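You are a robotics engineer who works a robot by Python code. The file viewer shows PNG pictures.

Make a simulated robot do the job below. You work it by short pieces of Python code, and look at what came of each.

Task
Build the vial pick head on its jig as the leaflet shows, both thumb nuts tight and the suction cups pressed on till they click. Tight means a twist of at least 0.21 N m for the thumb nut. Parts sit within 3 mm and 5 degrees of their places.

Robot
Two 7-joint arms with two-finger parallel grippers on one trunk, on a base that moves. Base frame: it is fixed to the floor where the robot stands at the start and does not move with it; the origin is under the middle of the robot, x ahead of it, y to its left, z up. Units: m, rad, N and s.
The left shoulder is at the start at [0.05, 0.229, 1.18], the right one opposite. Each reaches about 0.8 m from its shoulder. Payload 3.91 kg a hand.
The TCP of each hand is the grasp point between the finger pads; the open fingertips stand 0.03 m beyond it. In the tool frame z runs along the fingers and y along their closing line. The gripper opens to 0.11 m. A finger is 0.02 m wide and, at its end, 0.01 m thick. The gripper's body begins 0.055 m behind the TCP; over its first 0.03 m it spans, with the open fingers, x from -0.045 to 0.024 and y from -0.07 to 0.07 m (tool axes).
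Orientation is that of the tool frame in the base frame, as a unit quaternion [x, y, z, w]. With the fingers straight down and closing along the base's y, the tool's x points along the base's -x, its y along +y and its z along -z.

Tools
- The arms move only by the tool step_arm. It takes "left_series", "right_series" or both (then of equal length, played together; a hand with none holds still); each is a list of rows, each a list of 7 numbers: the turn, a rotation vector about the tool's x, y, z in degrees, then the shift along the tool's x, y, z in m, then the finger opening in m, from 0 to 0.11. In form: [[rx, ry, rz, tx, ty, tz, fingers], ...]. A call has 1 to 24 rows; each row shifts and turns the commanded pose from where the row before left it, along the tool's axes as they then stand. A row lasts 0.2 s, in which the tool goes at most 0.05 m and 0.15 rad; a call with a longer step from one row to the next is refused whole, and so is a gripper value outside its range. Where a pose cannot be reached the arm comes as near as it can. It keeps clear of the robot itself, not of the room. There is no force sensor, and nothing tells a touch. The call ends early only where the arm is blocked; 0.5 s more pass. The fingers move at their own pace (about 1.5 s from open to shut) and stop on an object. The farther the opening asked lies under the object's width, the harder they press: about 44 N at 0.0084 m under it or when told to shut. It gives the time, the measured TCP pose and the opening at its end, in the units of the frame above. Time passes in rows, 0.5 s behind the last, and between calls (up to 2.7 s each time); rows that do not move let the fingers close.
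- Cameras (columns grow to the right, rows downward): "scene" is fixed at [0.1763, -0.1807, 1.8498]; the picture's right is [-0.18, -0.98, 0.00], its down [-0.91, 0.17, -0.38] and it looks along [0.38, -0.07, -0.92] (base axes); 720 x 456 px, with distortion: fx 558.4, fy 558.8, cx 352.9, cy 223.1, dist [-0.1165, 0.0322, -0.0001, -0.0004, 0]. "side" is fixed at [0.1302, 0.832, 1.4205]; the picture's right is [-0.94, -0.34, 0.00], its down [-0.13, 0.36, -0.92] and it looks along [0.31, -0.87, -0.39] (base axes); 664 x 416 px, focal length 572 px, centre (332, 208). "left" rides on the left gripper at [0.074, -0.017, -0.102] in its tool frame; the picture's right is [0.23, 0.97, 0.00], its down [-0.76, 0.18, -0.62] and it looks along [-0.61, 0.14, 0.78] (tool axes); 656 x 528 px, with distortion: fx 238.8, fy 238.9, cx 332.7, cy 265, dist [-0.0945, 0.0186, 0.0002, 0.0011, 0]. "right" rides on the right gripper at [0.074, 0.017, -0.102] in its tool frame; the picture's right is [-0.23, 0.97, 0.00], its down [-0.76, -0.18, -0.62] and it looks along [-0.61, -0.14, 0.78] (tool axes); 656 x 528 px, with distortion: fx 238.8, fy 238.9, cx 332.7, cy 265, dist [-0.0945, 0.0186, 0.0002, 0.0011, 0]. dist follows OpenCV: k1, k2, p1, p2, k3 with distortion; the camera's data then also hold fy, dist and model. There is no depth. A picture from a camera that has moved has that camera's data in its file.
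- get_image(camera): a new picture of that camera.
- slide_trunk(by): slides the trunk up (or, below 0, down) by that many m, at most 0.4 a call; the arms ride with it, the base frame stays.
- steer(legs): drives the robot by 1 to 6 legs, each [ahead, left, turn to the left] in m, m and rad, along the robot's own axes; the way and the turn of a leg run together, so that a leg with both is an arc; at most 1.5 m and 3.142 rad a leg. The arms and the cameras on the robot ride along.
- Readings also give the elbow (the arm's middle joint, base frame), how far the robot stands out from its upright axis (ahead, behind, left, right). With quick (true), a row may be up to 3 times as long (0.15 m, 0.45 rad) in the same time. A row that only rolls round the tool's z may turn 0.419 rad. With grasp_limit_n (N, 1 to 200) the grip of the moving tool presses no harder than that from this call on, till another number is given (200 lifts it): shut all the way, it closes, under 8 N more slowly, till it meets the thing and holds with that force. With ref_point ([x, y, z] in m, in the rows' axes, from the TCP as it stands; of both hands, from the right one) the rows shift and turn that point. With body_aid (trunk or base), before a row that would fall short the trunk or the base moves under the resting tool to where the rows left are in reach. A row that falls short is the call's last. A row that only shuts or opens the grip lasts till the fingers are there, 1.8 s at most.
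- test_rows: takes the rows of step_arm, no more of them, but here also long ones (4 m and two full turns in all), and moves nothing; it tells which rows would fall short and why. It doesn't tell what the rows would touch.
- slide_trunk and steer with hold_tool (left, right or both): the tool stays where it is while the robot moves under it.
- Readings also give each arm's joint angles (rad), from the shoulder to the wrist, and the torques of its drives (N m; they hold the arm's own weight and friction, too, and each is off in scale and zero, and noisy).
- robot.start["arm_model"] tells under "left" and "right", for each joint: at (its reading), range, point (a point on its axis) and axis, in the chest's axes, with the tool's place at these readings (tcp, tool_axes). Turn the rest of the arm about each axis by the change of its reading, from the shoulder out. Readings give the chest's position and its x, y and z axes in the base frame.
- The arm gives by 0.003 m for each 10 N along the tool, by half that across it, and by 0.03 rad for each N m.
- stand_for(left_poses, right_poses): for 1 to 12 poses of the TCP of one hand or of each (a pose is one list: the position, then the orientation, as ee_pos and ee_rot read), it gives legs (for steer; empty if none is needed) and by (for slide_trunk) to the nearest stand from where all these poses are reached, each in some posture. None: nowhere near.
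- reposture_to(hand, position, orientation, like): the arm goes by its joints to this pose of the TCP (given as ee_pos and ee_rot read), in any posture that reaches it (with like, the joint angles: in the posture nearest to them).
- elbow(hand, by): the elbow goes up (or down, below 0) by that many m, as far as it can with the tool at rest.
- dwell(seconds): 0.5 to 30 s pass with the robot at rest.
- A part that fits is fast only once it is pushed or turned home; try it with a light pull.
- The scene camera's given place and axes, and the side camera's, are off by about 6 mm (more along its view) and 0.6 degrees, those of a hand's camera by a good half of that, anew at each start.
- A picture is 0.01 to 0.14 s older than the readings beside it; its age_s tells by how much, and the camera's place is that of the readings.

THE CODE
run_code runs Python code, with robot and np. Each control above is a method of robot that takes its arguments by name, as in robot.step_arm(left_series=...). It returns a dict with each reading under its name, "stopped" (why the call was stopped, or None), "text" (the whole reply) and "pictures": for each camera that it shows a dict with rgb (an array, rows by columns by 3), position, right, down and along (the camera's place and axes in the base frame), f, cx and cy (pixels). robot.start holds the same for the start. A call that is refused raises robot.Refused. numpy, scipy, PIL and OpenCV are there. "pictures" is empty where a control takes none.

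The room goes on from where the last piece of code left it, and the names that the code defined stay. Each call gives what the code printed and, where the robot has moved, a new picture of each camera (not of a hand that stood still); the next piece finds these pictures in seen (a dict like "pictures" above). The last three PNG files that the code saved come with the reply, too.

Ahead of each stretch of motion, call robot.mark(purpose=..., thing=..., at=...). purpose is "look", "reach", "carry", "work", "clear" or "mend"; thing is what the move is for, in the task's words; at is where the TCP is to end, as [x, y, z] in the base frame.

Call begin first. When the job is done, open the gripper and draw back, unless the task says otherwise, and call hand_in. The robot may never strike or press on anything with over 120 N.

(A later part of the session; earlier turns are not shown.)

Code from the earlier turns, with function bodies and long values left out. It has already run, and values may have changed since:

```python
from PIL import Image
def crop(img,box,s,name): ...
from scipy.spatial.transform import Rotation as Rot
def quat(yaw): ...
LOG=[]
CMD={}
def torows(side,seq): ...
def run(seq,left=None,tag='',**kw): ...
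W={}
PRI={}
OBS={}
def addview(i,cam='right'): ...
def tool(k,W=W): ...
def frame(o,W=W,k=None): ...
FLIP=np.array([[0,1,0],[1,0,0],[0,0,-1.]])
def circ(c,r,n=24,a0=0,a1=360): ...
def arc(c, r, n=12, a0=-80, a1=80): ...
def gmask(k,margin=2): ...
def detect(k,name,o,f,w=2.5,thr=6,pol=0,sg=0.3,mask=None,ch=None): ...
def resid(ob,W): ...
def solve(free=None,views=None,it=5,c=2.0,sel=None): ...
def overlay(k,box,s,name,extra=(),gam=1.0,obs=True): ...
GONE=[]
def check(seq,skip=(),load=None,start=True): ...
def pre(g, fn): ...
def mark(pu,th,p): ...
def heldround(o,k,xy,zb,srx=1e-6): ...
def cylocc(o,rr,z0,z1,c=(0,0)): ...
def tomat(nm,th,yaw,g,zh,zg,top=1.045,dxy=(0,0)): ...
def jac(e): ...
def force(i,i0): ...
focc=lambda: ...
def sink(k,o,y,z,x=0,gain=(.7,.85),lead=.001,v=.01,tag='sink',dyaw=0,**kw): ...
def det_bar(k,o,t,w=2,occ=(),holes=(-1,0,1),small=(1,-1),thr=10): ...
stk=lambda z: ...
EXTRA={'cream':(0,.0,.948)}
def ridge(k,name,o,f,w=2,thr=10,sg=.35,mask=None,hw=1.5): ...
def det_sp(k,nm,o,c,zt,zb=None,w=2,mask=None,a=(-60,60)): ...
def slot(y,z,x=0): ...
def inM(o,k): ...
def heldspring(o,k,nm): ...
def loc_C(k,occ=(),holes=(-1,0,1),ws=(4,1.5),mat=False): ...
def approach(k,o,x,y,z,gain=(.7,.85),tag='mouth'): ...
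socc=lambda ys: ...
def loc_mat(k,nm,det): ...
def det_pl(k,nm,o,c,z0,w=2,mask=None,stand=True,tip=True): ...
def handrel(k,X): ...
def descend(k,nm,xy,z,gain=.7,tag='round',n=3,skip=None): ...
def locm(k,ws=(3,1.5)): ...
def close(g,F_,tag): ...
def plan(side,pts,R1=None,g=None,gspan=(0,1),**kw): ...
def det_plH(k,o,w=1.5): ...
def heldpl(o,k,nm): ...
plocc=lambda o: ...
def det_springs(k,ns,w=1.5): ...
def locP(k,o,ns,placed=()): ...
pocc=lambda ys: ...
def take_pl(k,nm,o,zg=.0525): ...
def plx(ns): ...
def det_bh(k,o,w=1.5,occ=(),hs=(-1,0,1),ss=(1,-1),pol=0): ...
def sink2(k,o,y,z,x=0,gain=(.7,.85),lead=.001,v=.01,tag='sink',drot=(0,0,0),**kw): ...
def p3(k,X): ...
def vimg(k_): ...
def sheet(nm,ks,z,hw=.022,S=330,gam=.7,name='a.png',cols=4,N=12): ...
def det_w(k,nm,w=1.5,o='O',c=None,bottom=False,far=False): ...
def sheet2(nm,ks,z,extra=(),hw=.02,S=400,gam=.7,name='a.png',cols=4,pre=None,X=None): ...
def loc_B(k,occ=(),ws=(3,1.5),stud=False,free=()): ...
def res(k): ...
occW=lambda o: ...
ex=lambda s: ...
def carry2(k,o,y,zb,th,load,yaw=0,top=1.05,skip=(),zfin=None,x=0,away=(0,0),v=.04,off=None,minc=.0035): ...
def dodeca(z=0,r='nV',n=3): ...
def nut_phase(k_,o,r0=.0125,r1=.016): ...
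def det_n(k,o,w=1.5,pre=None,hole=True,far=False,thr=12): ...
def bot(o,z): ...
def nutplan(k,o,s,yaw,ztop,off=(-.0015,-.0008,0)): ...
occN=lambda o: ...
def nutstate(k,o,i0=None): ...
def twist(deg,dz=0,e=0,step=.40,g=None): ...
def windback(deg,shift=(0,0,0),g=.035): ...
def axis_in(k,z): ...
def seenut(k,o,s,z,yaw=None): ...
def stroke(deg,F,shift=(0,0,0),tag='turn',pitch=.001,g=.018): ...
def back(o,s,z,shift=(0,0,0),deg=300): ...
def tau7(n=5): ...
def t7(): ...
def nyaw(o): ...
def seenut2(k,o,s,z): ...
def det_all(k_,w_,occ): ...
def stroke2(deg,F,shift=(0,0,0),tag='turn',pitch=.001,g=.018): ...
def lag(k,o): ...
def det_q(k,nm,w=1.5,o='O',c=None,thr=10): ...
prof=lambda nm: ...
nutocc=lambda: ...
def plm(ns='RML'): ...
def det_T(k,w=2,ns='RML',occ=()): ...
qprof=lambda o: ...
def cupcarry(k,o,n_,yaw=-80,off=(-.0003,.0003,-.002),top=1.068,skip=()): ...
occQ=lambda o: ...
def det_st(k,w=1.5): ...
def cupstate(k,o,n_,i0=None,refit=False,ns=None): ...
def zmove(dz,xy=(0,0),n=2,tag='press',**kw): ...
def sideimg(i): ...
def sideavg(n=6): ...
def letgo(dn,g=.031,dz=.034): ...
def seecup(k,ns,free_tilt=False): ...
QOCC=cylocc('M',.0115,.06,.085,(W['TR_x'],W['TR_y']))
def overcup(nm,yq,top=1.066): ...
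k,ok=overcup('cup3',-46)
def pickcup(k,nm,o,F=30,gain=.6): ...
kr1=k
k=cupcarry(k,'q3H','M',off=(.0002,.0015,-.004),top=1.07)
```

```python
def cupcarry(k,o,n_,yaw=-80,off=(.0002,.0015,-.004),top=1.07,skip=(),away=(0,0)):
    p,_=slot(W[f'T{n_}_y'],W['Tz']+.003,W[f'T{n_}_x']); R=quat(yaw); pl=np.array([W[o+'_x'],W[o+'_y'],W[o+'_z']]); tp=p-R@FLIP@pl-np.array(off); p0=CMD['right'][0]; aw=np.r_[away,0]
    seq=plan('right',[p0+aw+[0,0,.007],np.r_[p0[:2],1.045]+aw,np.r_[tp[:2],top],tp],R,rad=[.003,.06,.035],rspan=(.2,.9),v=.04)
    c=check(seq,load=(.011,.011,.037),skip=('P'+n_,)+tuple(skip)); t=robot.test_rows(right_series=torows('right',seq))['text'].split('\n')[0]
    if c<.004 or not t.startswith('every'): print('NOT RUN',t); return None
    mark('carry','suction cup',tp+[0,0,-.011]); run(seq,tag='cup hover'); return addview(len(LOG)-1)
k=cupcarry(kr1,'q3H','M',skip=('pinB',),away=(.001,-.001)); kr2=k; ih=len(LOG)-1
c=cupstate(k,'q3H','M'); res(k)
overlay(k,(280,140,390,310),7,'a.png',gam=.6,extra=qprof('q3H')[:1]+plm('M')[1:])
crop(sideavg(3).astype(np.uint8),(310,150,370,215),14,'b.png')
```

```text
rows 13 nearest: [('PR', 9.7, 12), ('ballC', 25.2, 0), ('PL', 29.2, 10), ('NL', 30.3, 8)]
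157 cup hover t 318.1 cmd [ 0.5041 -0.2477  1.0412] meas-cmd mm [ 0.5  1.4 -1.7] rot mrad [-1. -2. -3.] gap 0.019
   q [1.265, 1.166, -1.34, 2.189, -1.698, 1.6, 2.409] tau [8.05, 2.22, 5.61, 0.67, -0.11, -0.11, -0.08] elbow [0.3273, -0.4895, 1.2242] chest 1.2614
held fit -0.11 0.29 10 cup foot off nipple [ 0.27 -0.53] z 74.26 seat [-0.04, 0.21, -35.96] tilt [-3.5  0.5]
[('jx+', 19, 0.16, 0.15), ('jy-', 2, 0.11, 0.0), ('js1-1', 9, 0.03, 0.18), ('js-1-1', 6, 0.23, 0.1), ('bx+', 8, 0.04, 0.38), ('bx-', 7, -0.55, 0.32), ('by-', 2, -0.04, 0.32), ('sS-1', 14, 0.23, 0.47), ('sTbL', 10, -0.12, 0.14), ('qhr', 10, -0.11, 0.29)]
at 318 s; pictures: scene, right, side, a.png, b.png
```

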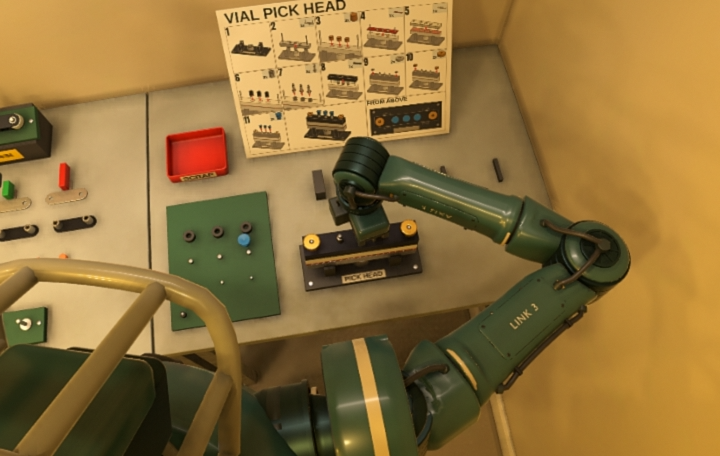

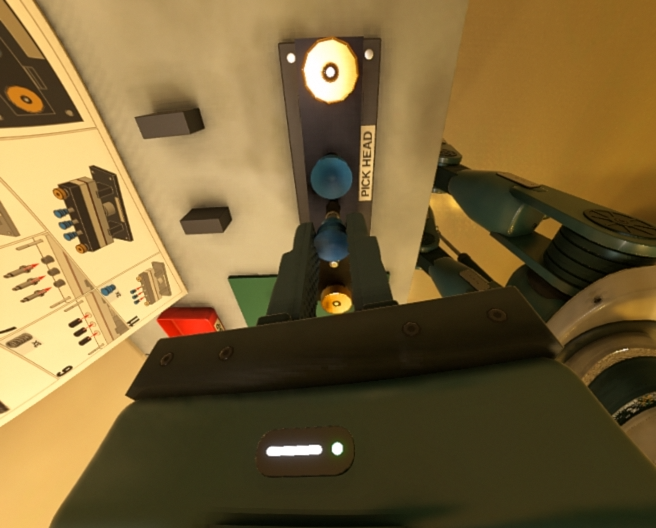

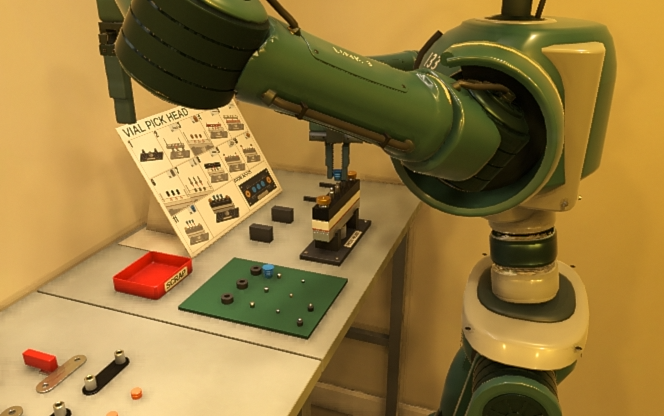

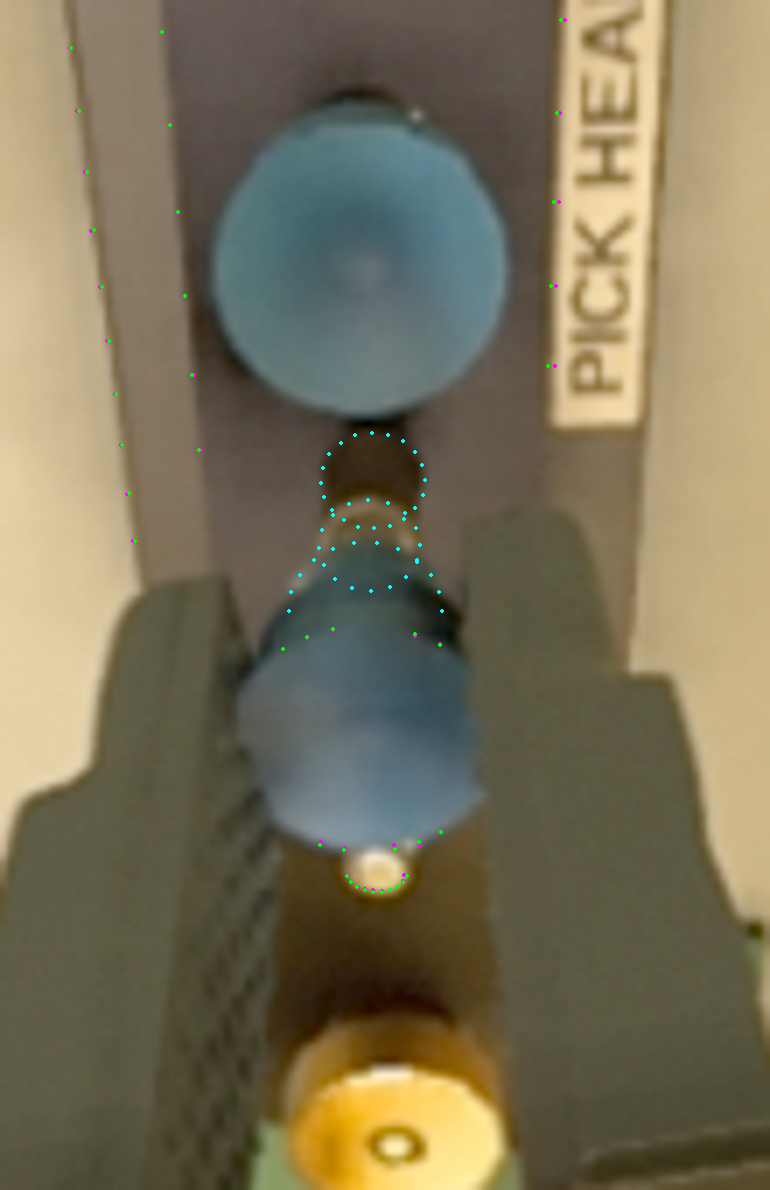

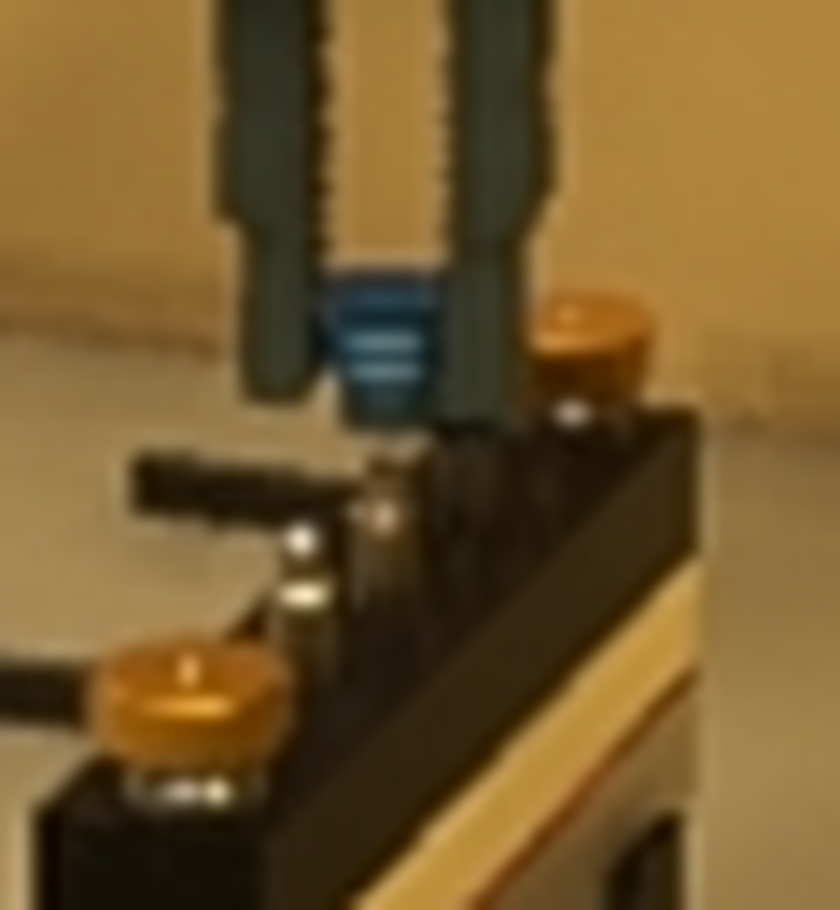

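```python
def fz(i,i0):
    dt=np.array(LOG[i]['r']['right_joint torques'])-np.array(LOG[i0]['r']['right_joint torques']); J=jac(LOG[i]); w=1/np.array([.4,.4,.3,.3,.06,.06,.04])
    return np.linalg.lstsq(J[:3].T*w[:,None],-dt*w,rcond=None)[0]
def strip(ims,box,s=10): Image.fromarray(np.hstack([np.array(Image.fromarray((255*(a/255.)**.7).astype(np.uint8)).crop(box).resize(((box[2]-box[0])*s,(box[3]-box[1])*s),Image.BICUBIC)) for a in ims])).save('b.png')
def presscup(k,o,n_):
    ims=[sideavg(3)]; mark('work','suction cup',CMD['right'][0]+[0,0,-.013])
    k=sink2(k,o,W[f'T{n_}_y'],.0645,x=W[f'T{n_}_x'],gain=(.5,.6),v=.004,lead=.001,tag='onto nipple'); c=cupstate(k,o,n_,ih); ims.append(sideavg(3))
    zfree=(CMD['right'][0][2],c[2])
    if fz(len(LOG)-1,ih)[2]>4 or c[2]>.0665: print('HELD UP'); return k,ims,zfree
    k=sink2(k,o,W[f'T{n_}_y'],.0543,x=W[f'T{n_}_x'],gain=(.5,.5),v=.004,lead=.002,tag='press'); c=cupstate(k,o,n_,ih); ims.append(sideavg(3))
    return k,ims,zfree
k,ims,zfree=presscup(k,'q3H','M'); kr3=k
strip(ims,(324,163,352,200)); overlay(k,(290,180,380,290),8,'a.png',gam=.6,extra=qprof('q3H')[:1]+plm('M')[2:])
```

```text
shift mm [-0.12  0.32 -9.76]
158 onto nipple t 319.4 cmd [ 0.504  -0.2474  1.0314] meas-cmd mm [ 0.5  1.2 -3.3] rot mrad [-3. -0. -3.] gap 0.019
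   q [1.243, 1.164, -1.353, 2.183, -1.724, 1.578, 2.407] tau [8.35, 1.59, 5.57, 0.82, -0.08, -0.05, 0.02] elbow [0.3294, -0.4885, 1.221] chest 1.2614
force on tool N [ 0.3  0.  -0.5] rest [ 0.2  -0.65 -0.13  0.06 -0.02  0.03  0.1 ] dtau7 0.1
held fit -0.22 0.25 13 cup foot off nipple [ 0.15 -0.55] z 63.8 seat [-0.04, 0.21, -35.96] tilt [-2.8  0.7]
shift mm [-0.07  0.28 -9.5 ]
159 press t 320.2 cmd [ 0.5039 -0.2471  1.0219] meas-cmd mm [0.7 3.  3.6] rot mrad [-4. -7. -3.] gap 0.019
   q [1.236, 1.161, -1.354, 2.185, -1.74, 1.569, 2.41] tau [3.04, 1.98, 1.33, 0.32, 0.04, -0.18, -0.07] elbow [0.327, -0.4866, 1.2179] chest 1.2615
force on tool N [ 0.4 -0.7 15.5] rest [-0.08  0.17  0.01  0.17 -0.01 -0.01  0.01] dtau7 0.01
held fit -0.06 0.29 13 cup foot off nipple [0.67 0.8 ] z 61.43 seat [-0.04, 0.21, -35.96] tilt [-11.2   1.7]
at 320 s; pictures: scene, right, side, b.png, a.png
```

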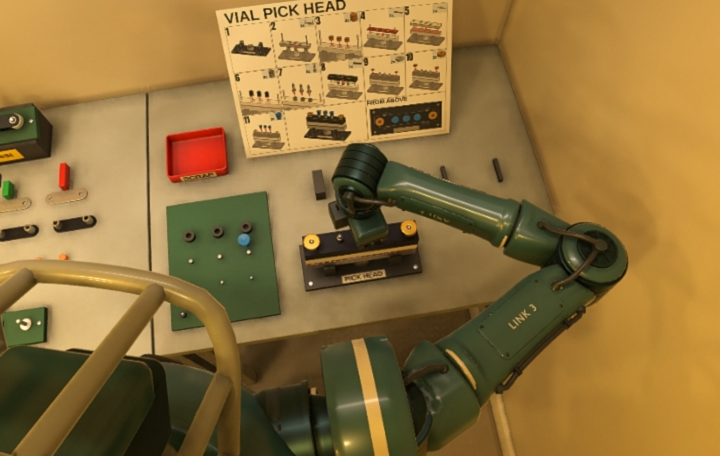

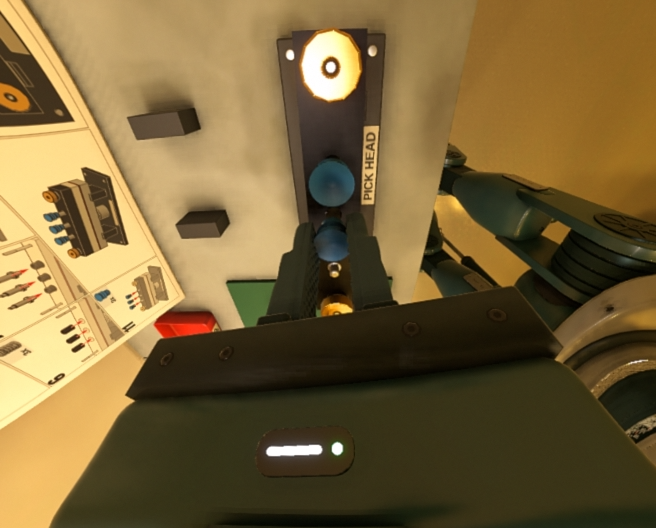

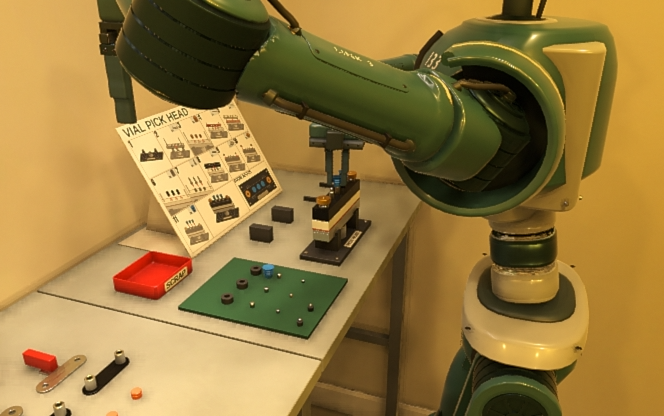

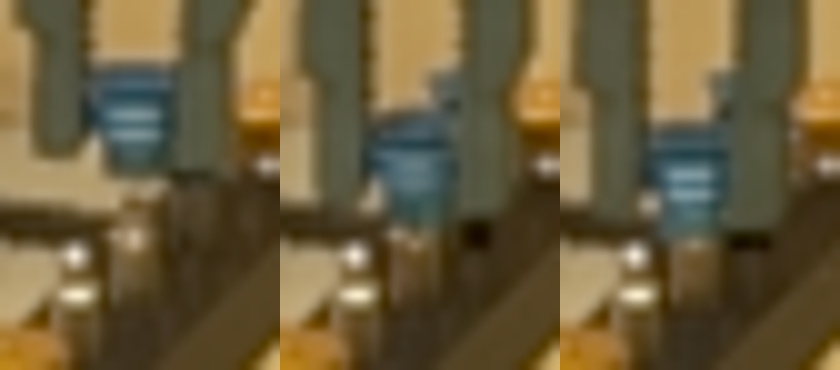

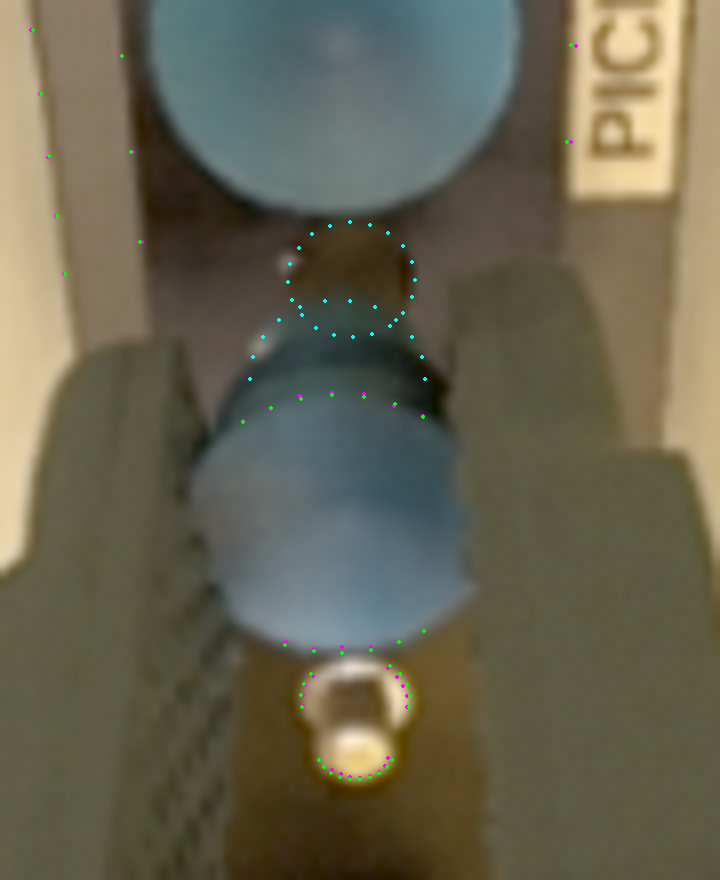

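```python
def pull(k,o,n_,zfree,ims,z=.0654,xy=(0,0)):
    k=zmove(zfree[0]+z-zfree[1]-CMD['right'][0][2],xy,n=3,tag='light pull'); c=cupstate(k,o,n_,ih); ims.append(sideavg(3)); return k
k=pull(k,'q3H','M',zfree,ims,xy=(0,-.0002)); kr4=k
strip(ims,(324,163,352,200))
```

```text
160 light pull t 321.1 cmd [ 0.5039 -0.2473  1.033 ] meas-cmd mm [ 0.7  1.3 -4.5] rot mrad [-3. -3. -0.] gap 0.019
   q [1.241, 1.164, -1.347, 2.187, -1.724, 1.58, 2.409] tau [9.38, 1.69, 6.33, 1.24, 0.18, 0.31, 0.01] elbow [0.3253, -0.4918, 1.2193] chest 1.2604
force on tool N [ 2.4  0.8 -5.2] rest [ 0.28 -0.98 -0.15 -0.04 -0.02  0.04  0.09] dtau7 0.09
held fit -0.09 0.14 9 cup foot off nipple [0.34 0.13] z 64.2 seat [-0.04, 0.21, -35.96] tilt [-5.5 -0.9]
at 321 s; pictures: scene, side, b.png
```

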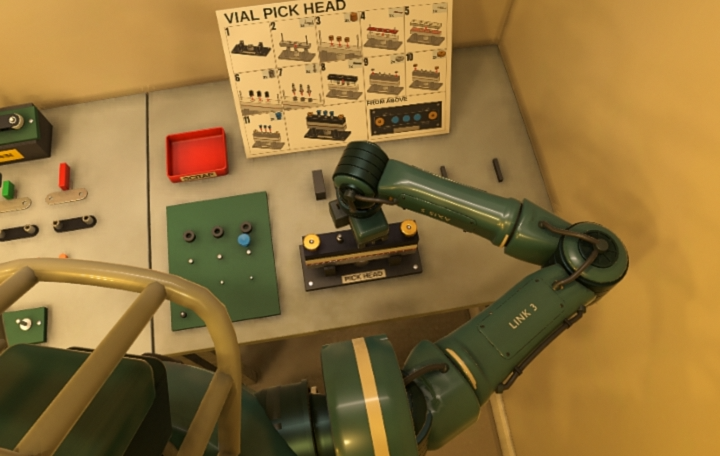

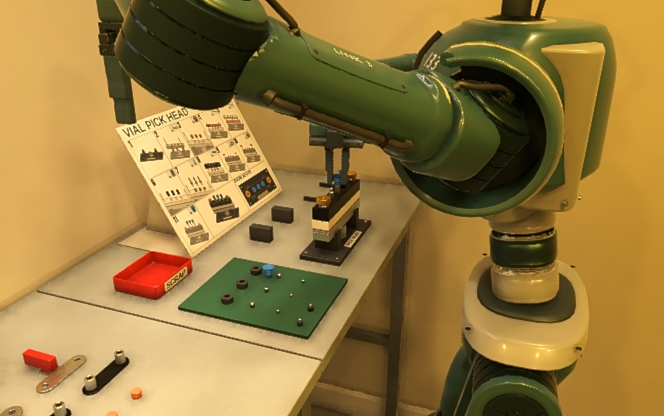

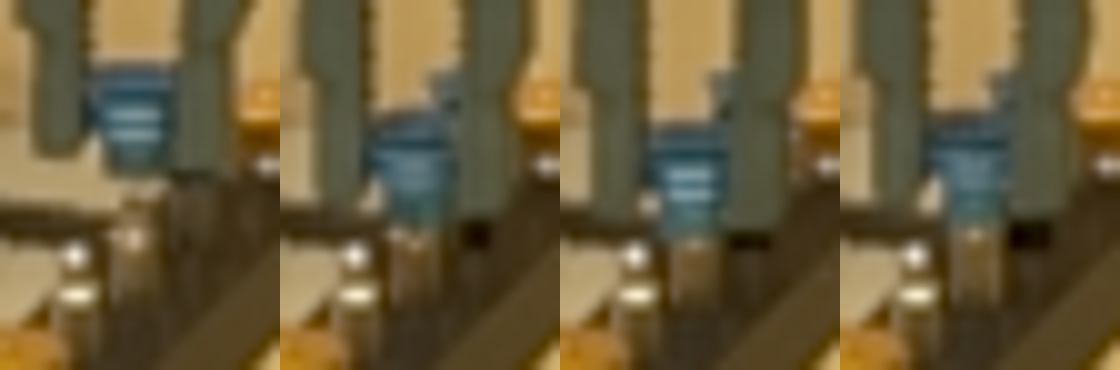

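```python
k=letgo(.004); kr5=k
PLACED='RM'; seecup(k,'RM')
QOCC=QOCC+cylocc('M',.0115,.06,.085,(W['TM_x'],W['TM_y'])); EXTRA['PM']=(0,.0115,1.013)
overlay(k,(270,100,400,300),5,'a.png',gam=.6)
if abs(W['QM_z']-.0845)<.002:
    k,ok=overcup('cup1',4); ks0=k
    overlay(k,(250,150,420,300),7,'b.png',gam=.7)
```

```text
161 off cup t 322.5 cmd [ 0.5039 -0.2473  1.063 ] meas-cmd mm [-0.   2.4 -2.4] rot mrad [-3. -3. -0.] gap 0.0308
   q [1.293, 1.169, -1.297, 2.199, -1.649, 1.649, 2.412] tau [8.49, 1.71, 5.53, 0.02, -0.03, 0.03, -0.07] elbow [0.3297, -0.4876, 1.2293] chest 1.2606
QR rim in M mm [0.95, -34.54, 84.4] rms 0.11 32
QM rim in M mm [0.29, -0.35, 84.98] rms 0.22 32
rows 16 nearest: [('cup1', 8.4, 15), ('PM', 20.9, 0), ('PL', 32.7, 4), ('NL', 33.2, 6)]
162 over cup1 t 326.2 cmd [ 0.5733 -0.0381  0.9277] meas-cmd mm [ 0.   2.1 -2.6] rot mrad [-4.  2. -6.] gap 0.0308
   q [1.216, 0.401, -1.581, 1.646, -1.909, 1.452, 1.206] tau [13.17, -0.51, 6.17, 1.21, -0.04, -0.12, -0.08] elbow [0.4664, -0.3174, 1.1576] chest 1.2601
cup1 points 16 rms px 0.5
cup foot from tcp [  1.5147  -1.2114 -58.7505] [ 0.5736 -0.0372  0.9252] [-0.9059  0.8284 -2.9075]
[('ax+', 20, 0.01, 0.09), ('ay+', 23, 0.03, 0.04), ('ay-', 9, 0.05, 0.14), ('cup1r', 16, 0.08, 0.46)]
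at 326 s; pictures: scene, right, side, a.png, b.png
```

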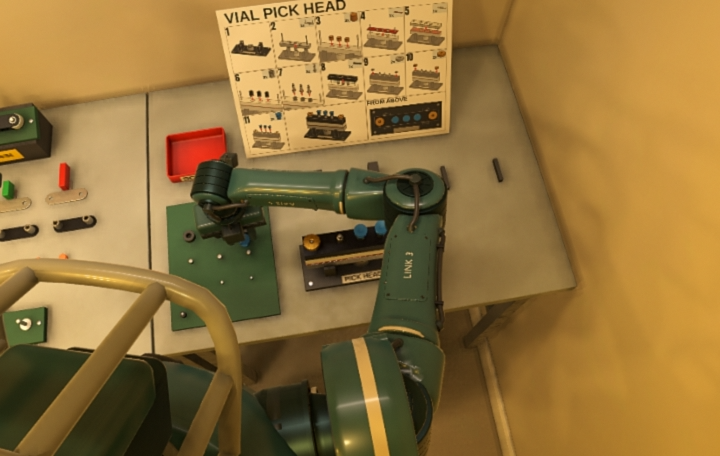

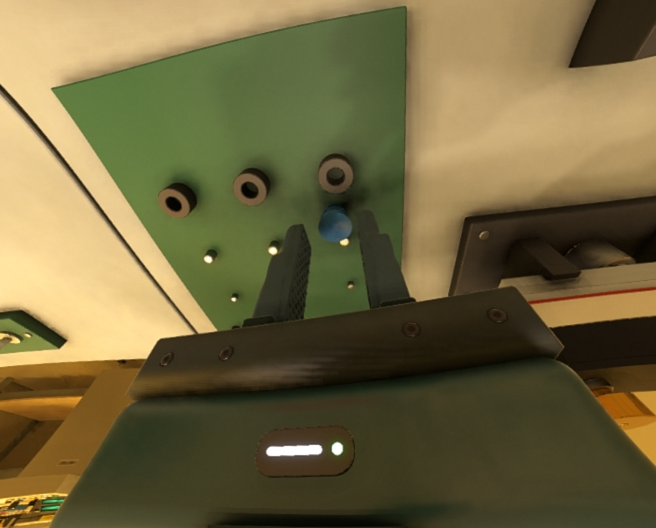

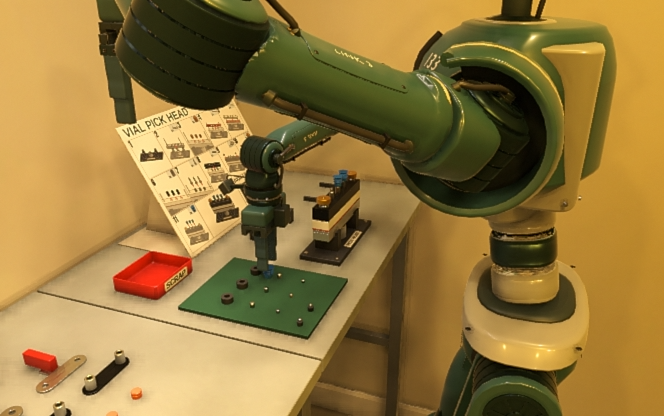

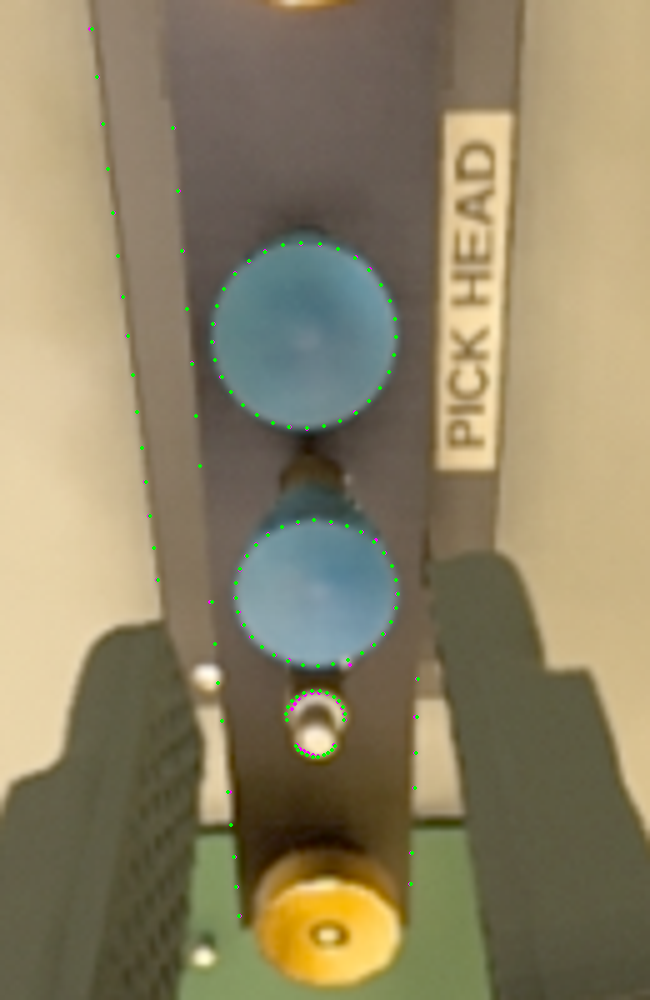

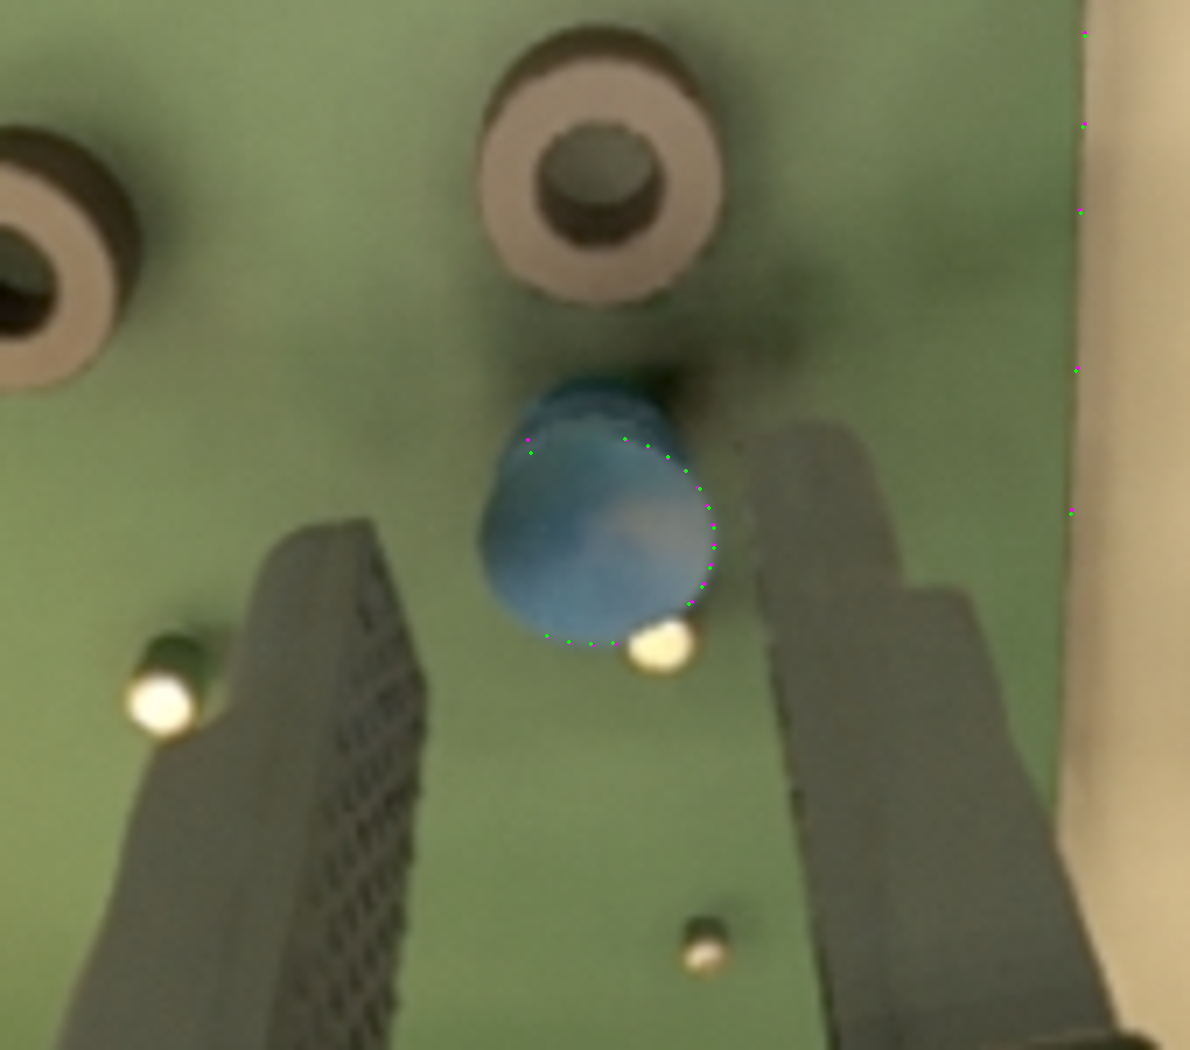

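```python
k=pickcup(k,'cup1','q1H',40,gain=.7); ks1=k
overlay(k,(280,190,390,290),9,'a.png',gam=.7,extra=qprof('q1H') if 'q1H_x' in W else ())
```

```text
shift mm [ -0.81  -1.15 -22.75]
rows 4 nearest: [('pl3stand', 9.9, 2), ('NL', 32.6, 2)]
163 round cup1 t 327.3 cmd [ 0.5724 -0.0392  0.905 ] meas-cmd mm [ 0.6  1.3 -3.5] rot mrad [-2.  2. -6.] gap 0.0308
   q [1.18, 0.394, -1.602, 1.611, -1.943, 1.412, 1.192] tau [12.73, -0.8, 5.84, 1.94, -0.08, -0.06, -0.03] elbow [0.4648, -0.3152, 1.1478] chest 1.2601
cup1 points 19 rms px 0.38
cup foot from tcp [  0.3856  -1.0593 -35.4428]
164 grip cup1 t 328.2 cmd [ 0.5724 -0.0392  0.905 ] meas-cmd mm [ 0.5  1.4 -3.4] rot mrad [-2.  2. -6.] gap 0.019
   q [1.18, 0.394, -1.602, 1.611, -1.943, 1.412, 1.192] tau [12.98, -0.61, 5.79, 1.93, -0.02, -0.04, -0.01] elbow [0.4648, -0.3152, 1.1478] chest 1.2601
seat before closing mm [  0.6   -1.03 -35.59]
{'q1H_x': np.float64(-0.48), 'q1H_y': np.float64(-0.11), 'q1H_z': np.float64(-35.6), 'q1H_yaw': 0.0, 'q1H_rx': 0.3, 'q1H_ry': 0.0}
[('ax+', 16, -0.0, 0.1), ('ay+', 20, -0.0, 0.04), ('ay-', 10, 0.01, 0.13), ('qhr', 4, -0.28, 0.36)]
at 328 s; pictures: scene, right, side, a.png
```

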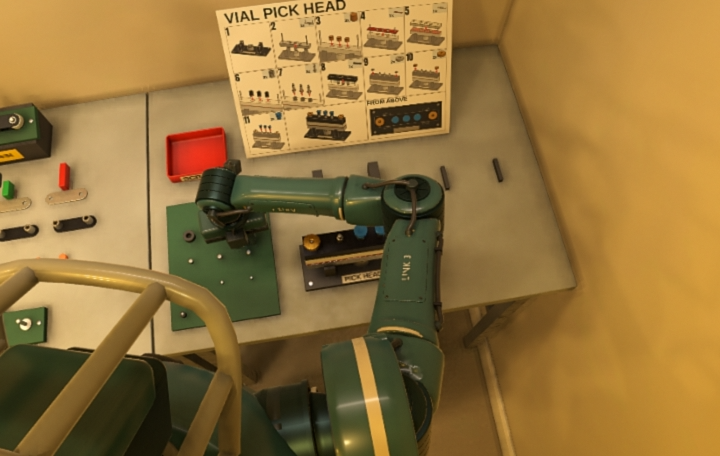

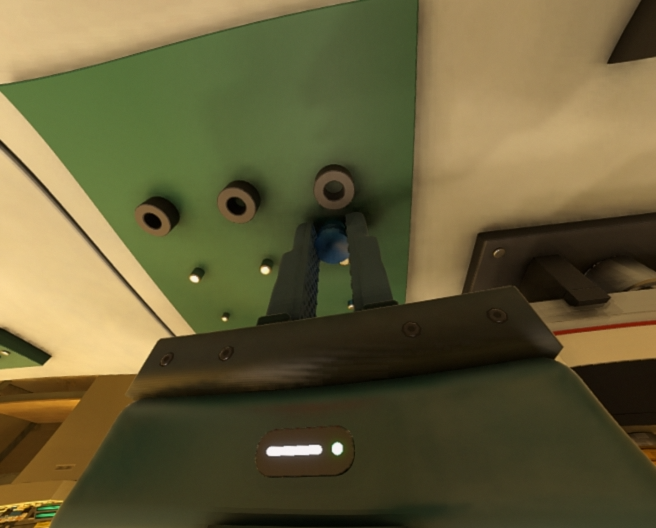

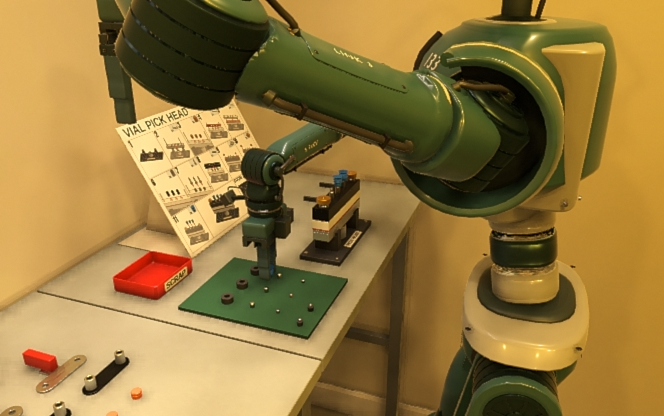

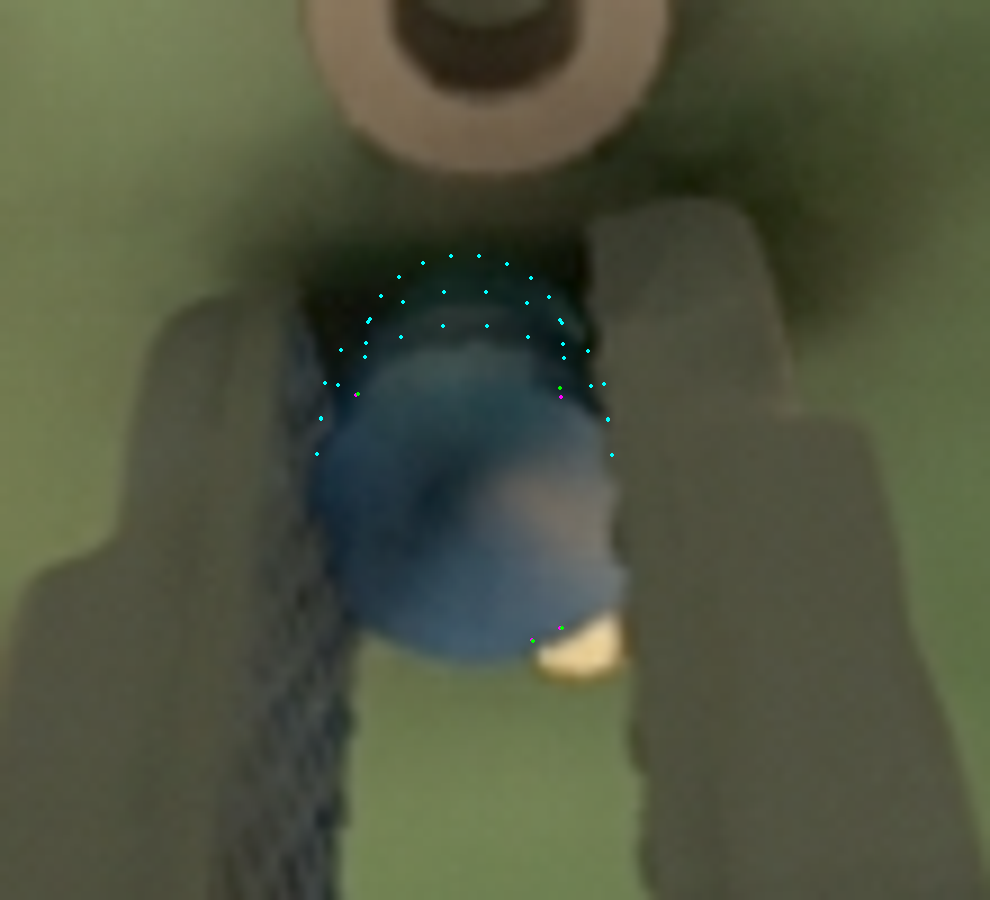

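```python
GONE.append('cup1')
W['q1H_x']=0.; W['q1H_y']=-.001; PRI['q1H_y']=(-.001,.001); PRI['q1H_x']=(0.,.0002); OBS.pop((k,'qhr'),None)
k=cupcarry(k,'q1H','L',off=(.0003,.0013,-.0035),skip=('ballB',),away=(.0007,0)); ks2_=k; ih=len(LOG)-1
c=cupstate(k,'q1H','L',refit=True); res(k)
overlay(k,(280,140,390,310),7,'a.png',gam=.6,extra=qprof('q1H')[:1]+plm('L')[1:])
crop(sideavg(3).astype(np.uint8),(305,155,365,220),14,'b.png')
```

```text
rows 18 nearest: [('pl3stand', 7.0, 1), ('PM', 9.3, 17), ('NL', 30.6, 12), ('PR', 107.3, 17)]
165 cup hover t 332.3 cmd [ 0.5053 -0.2141  1.0403] meas-cmd mm [-0.   3.  -1.5] rot mrad [-1. -4.  4.] gap 0.019
   q [1.279, 1.058, -1.351, 2.197, -1.71, 1.625, 2.517] tau [8.94, 1.93, 5.52, 0.85, -0.1, -0.03, 0.03] elbow [0.3575, -0.4741, 1.2146] chest 1.2594
held fit 0.25 0.28 12 cup foot off nipple [-0.08  1.33] z 72.99 seat [-0.13, -1.34, -35.44] tilt [-4.4  3.8]
[('jx+', 21, 0.05, 0.13), ('js1-1', 5, 0.0, 0.15), ('js-1-1', 2, -0.07, 0.15), ('bx+', 8, 0.21, 0.18), ('bx-', 7, -0.35, 0.32), ('qhr', 12, 0.25, 0.28)]
at 332 s; pictures: scene, right, side, a.png, b.png
```

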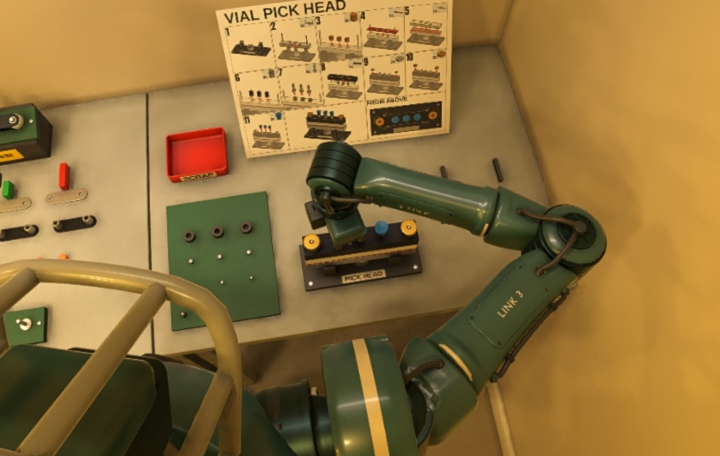

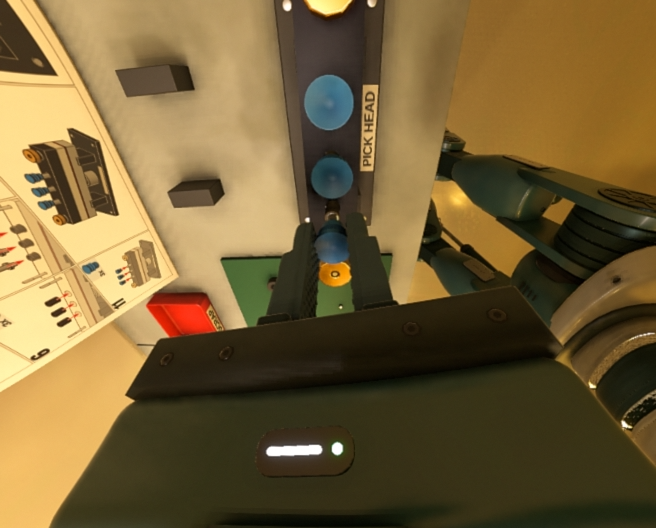

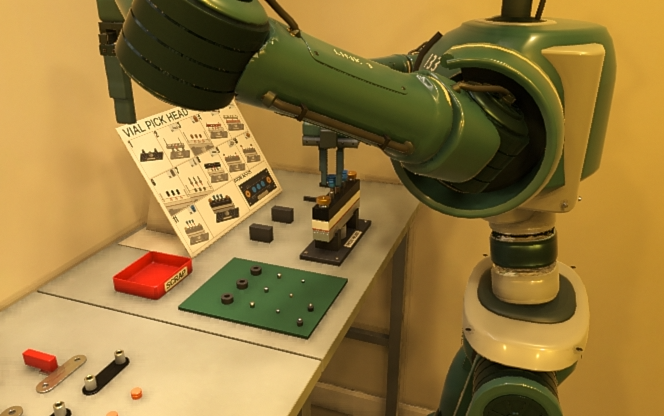

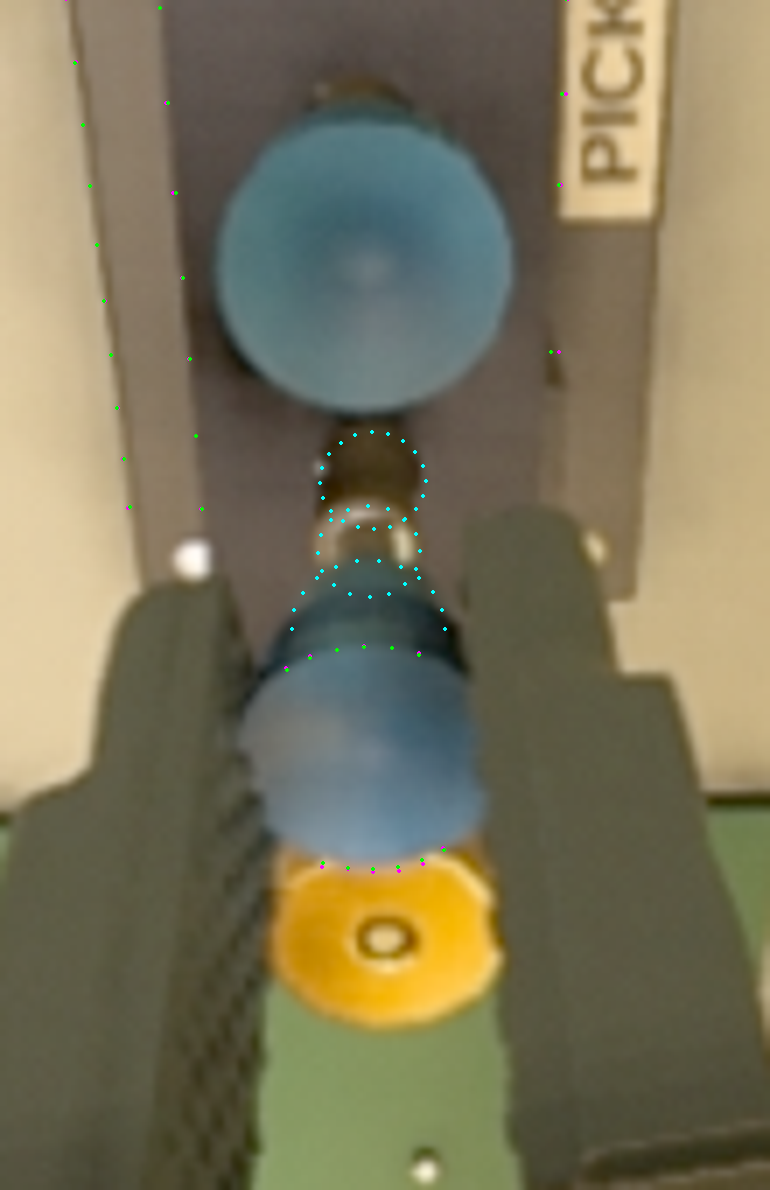

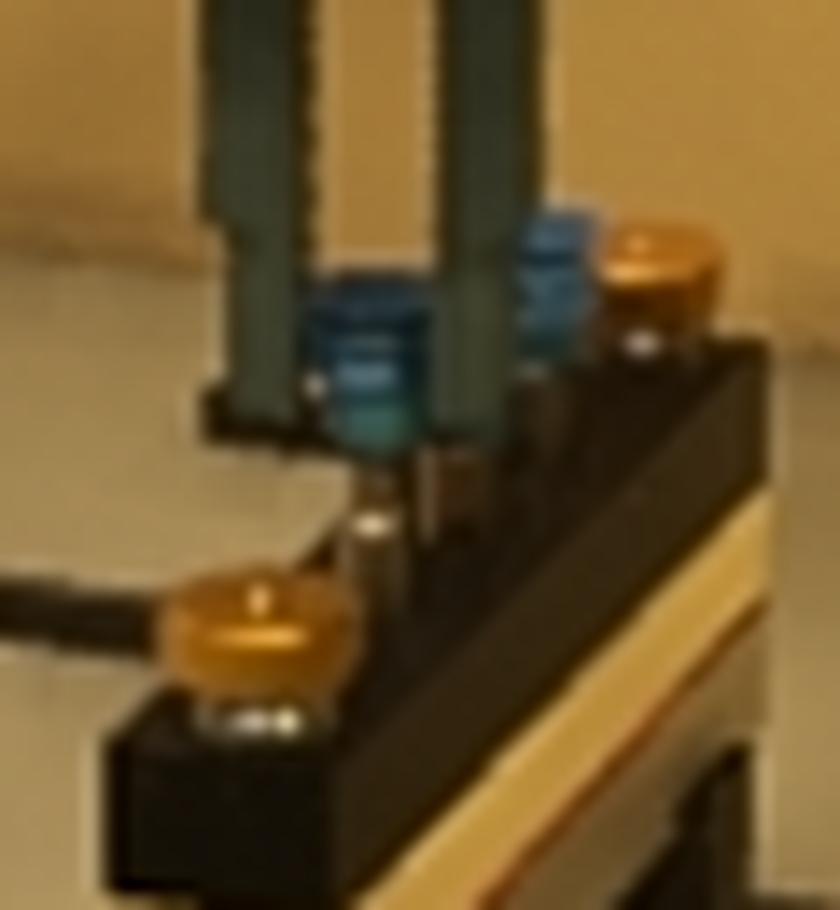

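```python
def cupstate(k,o,n_,i0=None,refit=False,ns=None,hover=False):
    if i0 is not None: force(int(k[5:]),i0)
    occ=occQ(o)+nutocc()+QOCC
    for w_ in (3,1.5,1.2):
        det_all(k,w_,occ); OBS.pop((k,'jx-'),None); det_st(k,min(w_,2))
        for a in PLACED: det_q(k,'sq'+a,w_,o='Q'+a,c=(0,0,0),thr=5)
        if w_<2:
            detect(k,'sS1','M',circ((0,'sY','sH'),'sTr',10),1.2,mask=gmask(k,1),thr=20,pol=1,sg=.5)
            if hover: detect(k,'sTs'+n_,'M',arc((f'T{n_}_x',f'T{n_}_y','Sz'),'Sr',12,-80,80),1.2,mask=gmask(k,1),thr=15,pol=1,sg=.4)
        solve([k+'_'],[k],sel=lambda kk:kk[1][0] in 'jbs')
    for w_ in (2.5,1.2):
        detect(k,'qhr',o,arc((0,0,'qH'),'qR',12,-50,50),w_,mask=gmask(k,1),thr=4,pol=1)
        if refit: solve([o+'_y'],[k],sel=lambda kk:kk[1][:2]=='qh')
    rr=resid(OBS[(k,'qhr')],W); c=inM(o,k); print('held fit',rr.mean().round(2),rr.std().round(2),len(rr),'cup foot off nipple',((c[:2]-[W[f'T{n_}_x'],W[f'T{n_}_y']])*1e3).round(2),'z',round(c[2]*1e3,2),'seat',[round(float(W[o+'_'+a])*1e3,2) for a in 'xyz'],'tilt',(frame(o,W,k)[1][:2,2]*1e3).round(1))
    return c
W['q1H_x']=0.; W['q1H_z']=-.0356
c=cupstate(k,'q1H','L',refit=True,hover=True); res(k)
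overlay(k,(280,140,390,310),7,'a.png',gam=.6,extra=qprof('q1H')[:1])
```

```text
held fit -0.01 0.09 7 cup foot off nipple [-0.74  1.15] z 74.22 seat [0.0, -1.35, -35.6] tilt [-7.1  2. ]
[('jx+', 22, 0.09, 0.14), ('js1-1', 5, -0.14, 0.16), ('js-1-1', 3, 0.0, 0.09), ('bx+', 8, -0.25, 0.18), ('bx-', 3, -1.09, 0.05), ('qhr', 7, -0.01, 0.09), ('sqRr', 32, -0.04, 0.12), ('sqMr', 32, -0.12, 0.19), ('sS1', 10, -0.3, 0.11), ('sTsL', 12, -0.36, 0.45)]
at 332 s; pictures: a.png
```

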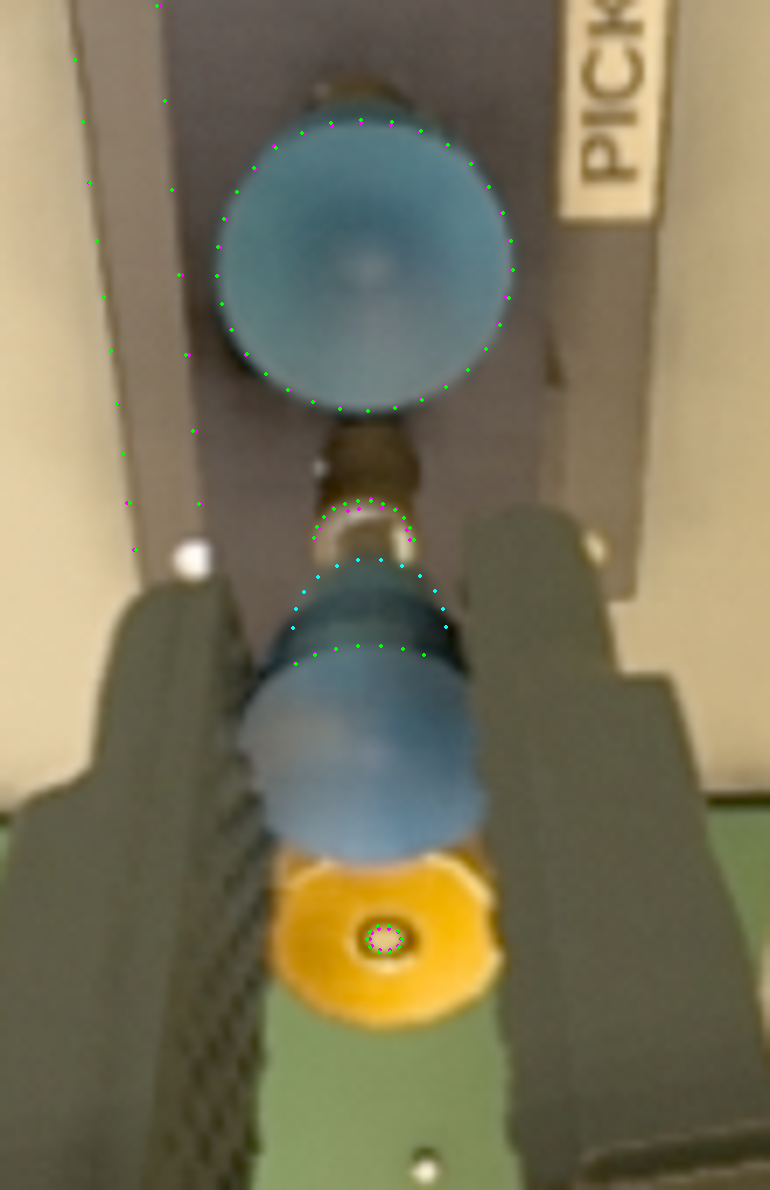

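```python
k,ims,zfree=presscup(k,'q1H','L'); ks3=k
strip(ims,(318,168,346,205)); overlay(k,(290,180,380,290),8,'a.png',gam=.6,extra=qprof('q1H')[:1]+plm('L')[2:])
```

```text
shift mm [ 0.35 -0.7  -9.72]
166 onto nipple t 333.4 cmd [ 0.5057 -0.2148  1.0306] meas-cmd mm [ 0.8  2.2 -2.7] rot mrad [-2. -6.  4.] gap 0.019
   q [1.26, 1.059, -1.361, 2.187, -1.735, 1.606, 2.506] tau [8.86, 1.95, 5.54, 0.62, -0.05, -0.07, -0.04] elbow [0.3559, -0.4727, 1.2107] chest 1.2594
force on tool N [ 0.1 -0.2  0.2] rest [-0.02  0.11  0.06 -0.28  0.02 -0.01 -0.07] dtau7 -0.07
held fit -0.03 0.11 7 cup foot off nipple [ 0.82 -0.2 ] z 64.71 seat [0.0, -1.35, -35.6] tilt [-7.1  2. ]
shift mm [ -0.41   0.11 -10.41]
167 press t 334.7 cmd [ 0.5053 -0.2147  1.0202] meas-cmd mm [0.8 2.9 5. ] rot mrad [-1. -7.  2.] gap 0.019
   q [1.248, 1.059, -1.365, 2.187, -1.751, 1.593, 2.505] tau [2.92, 1.65, 0.68, -0.61, -0.33, -0.34, -0.07] elbow [0.354, -0.4727, 1.2077] chest 1.2599
force on tool N [-2.  -0.9 20. ] rest [-0.22  0.06  0.16 -0.1   0.01 -0.   -0.1 ] dtau7 -0.1
held fit 0.04 0.07 7 cup foot off nipple [0.56 0.32] z 60.93 seat [0.0, -1.35, -35.6] tilt [-13.1  -0.2]
at 335 s; pictures: scene, right, side, b.png, a.png
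```

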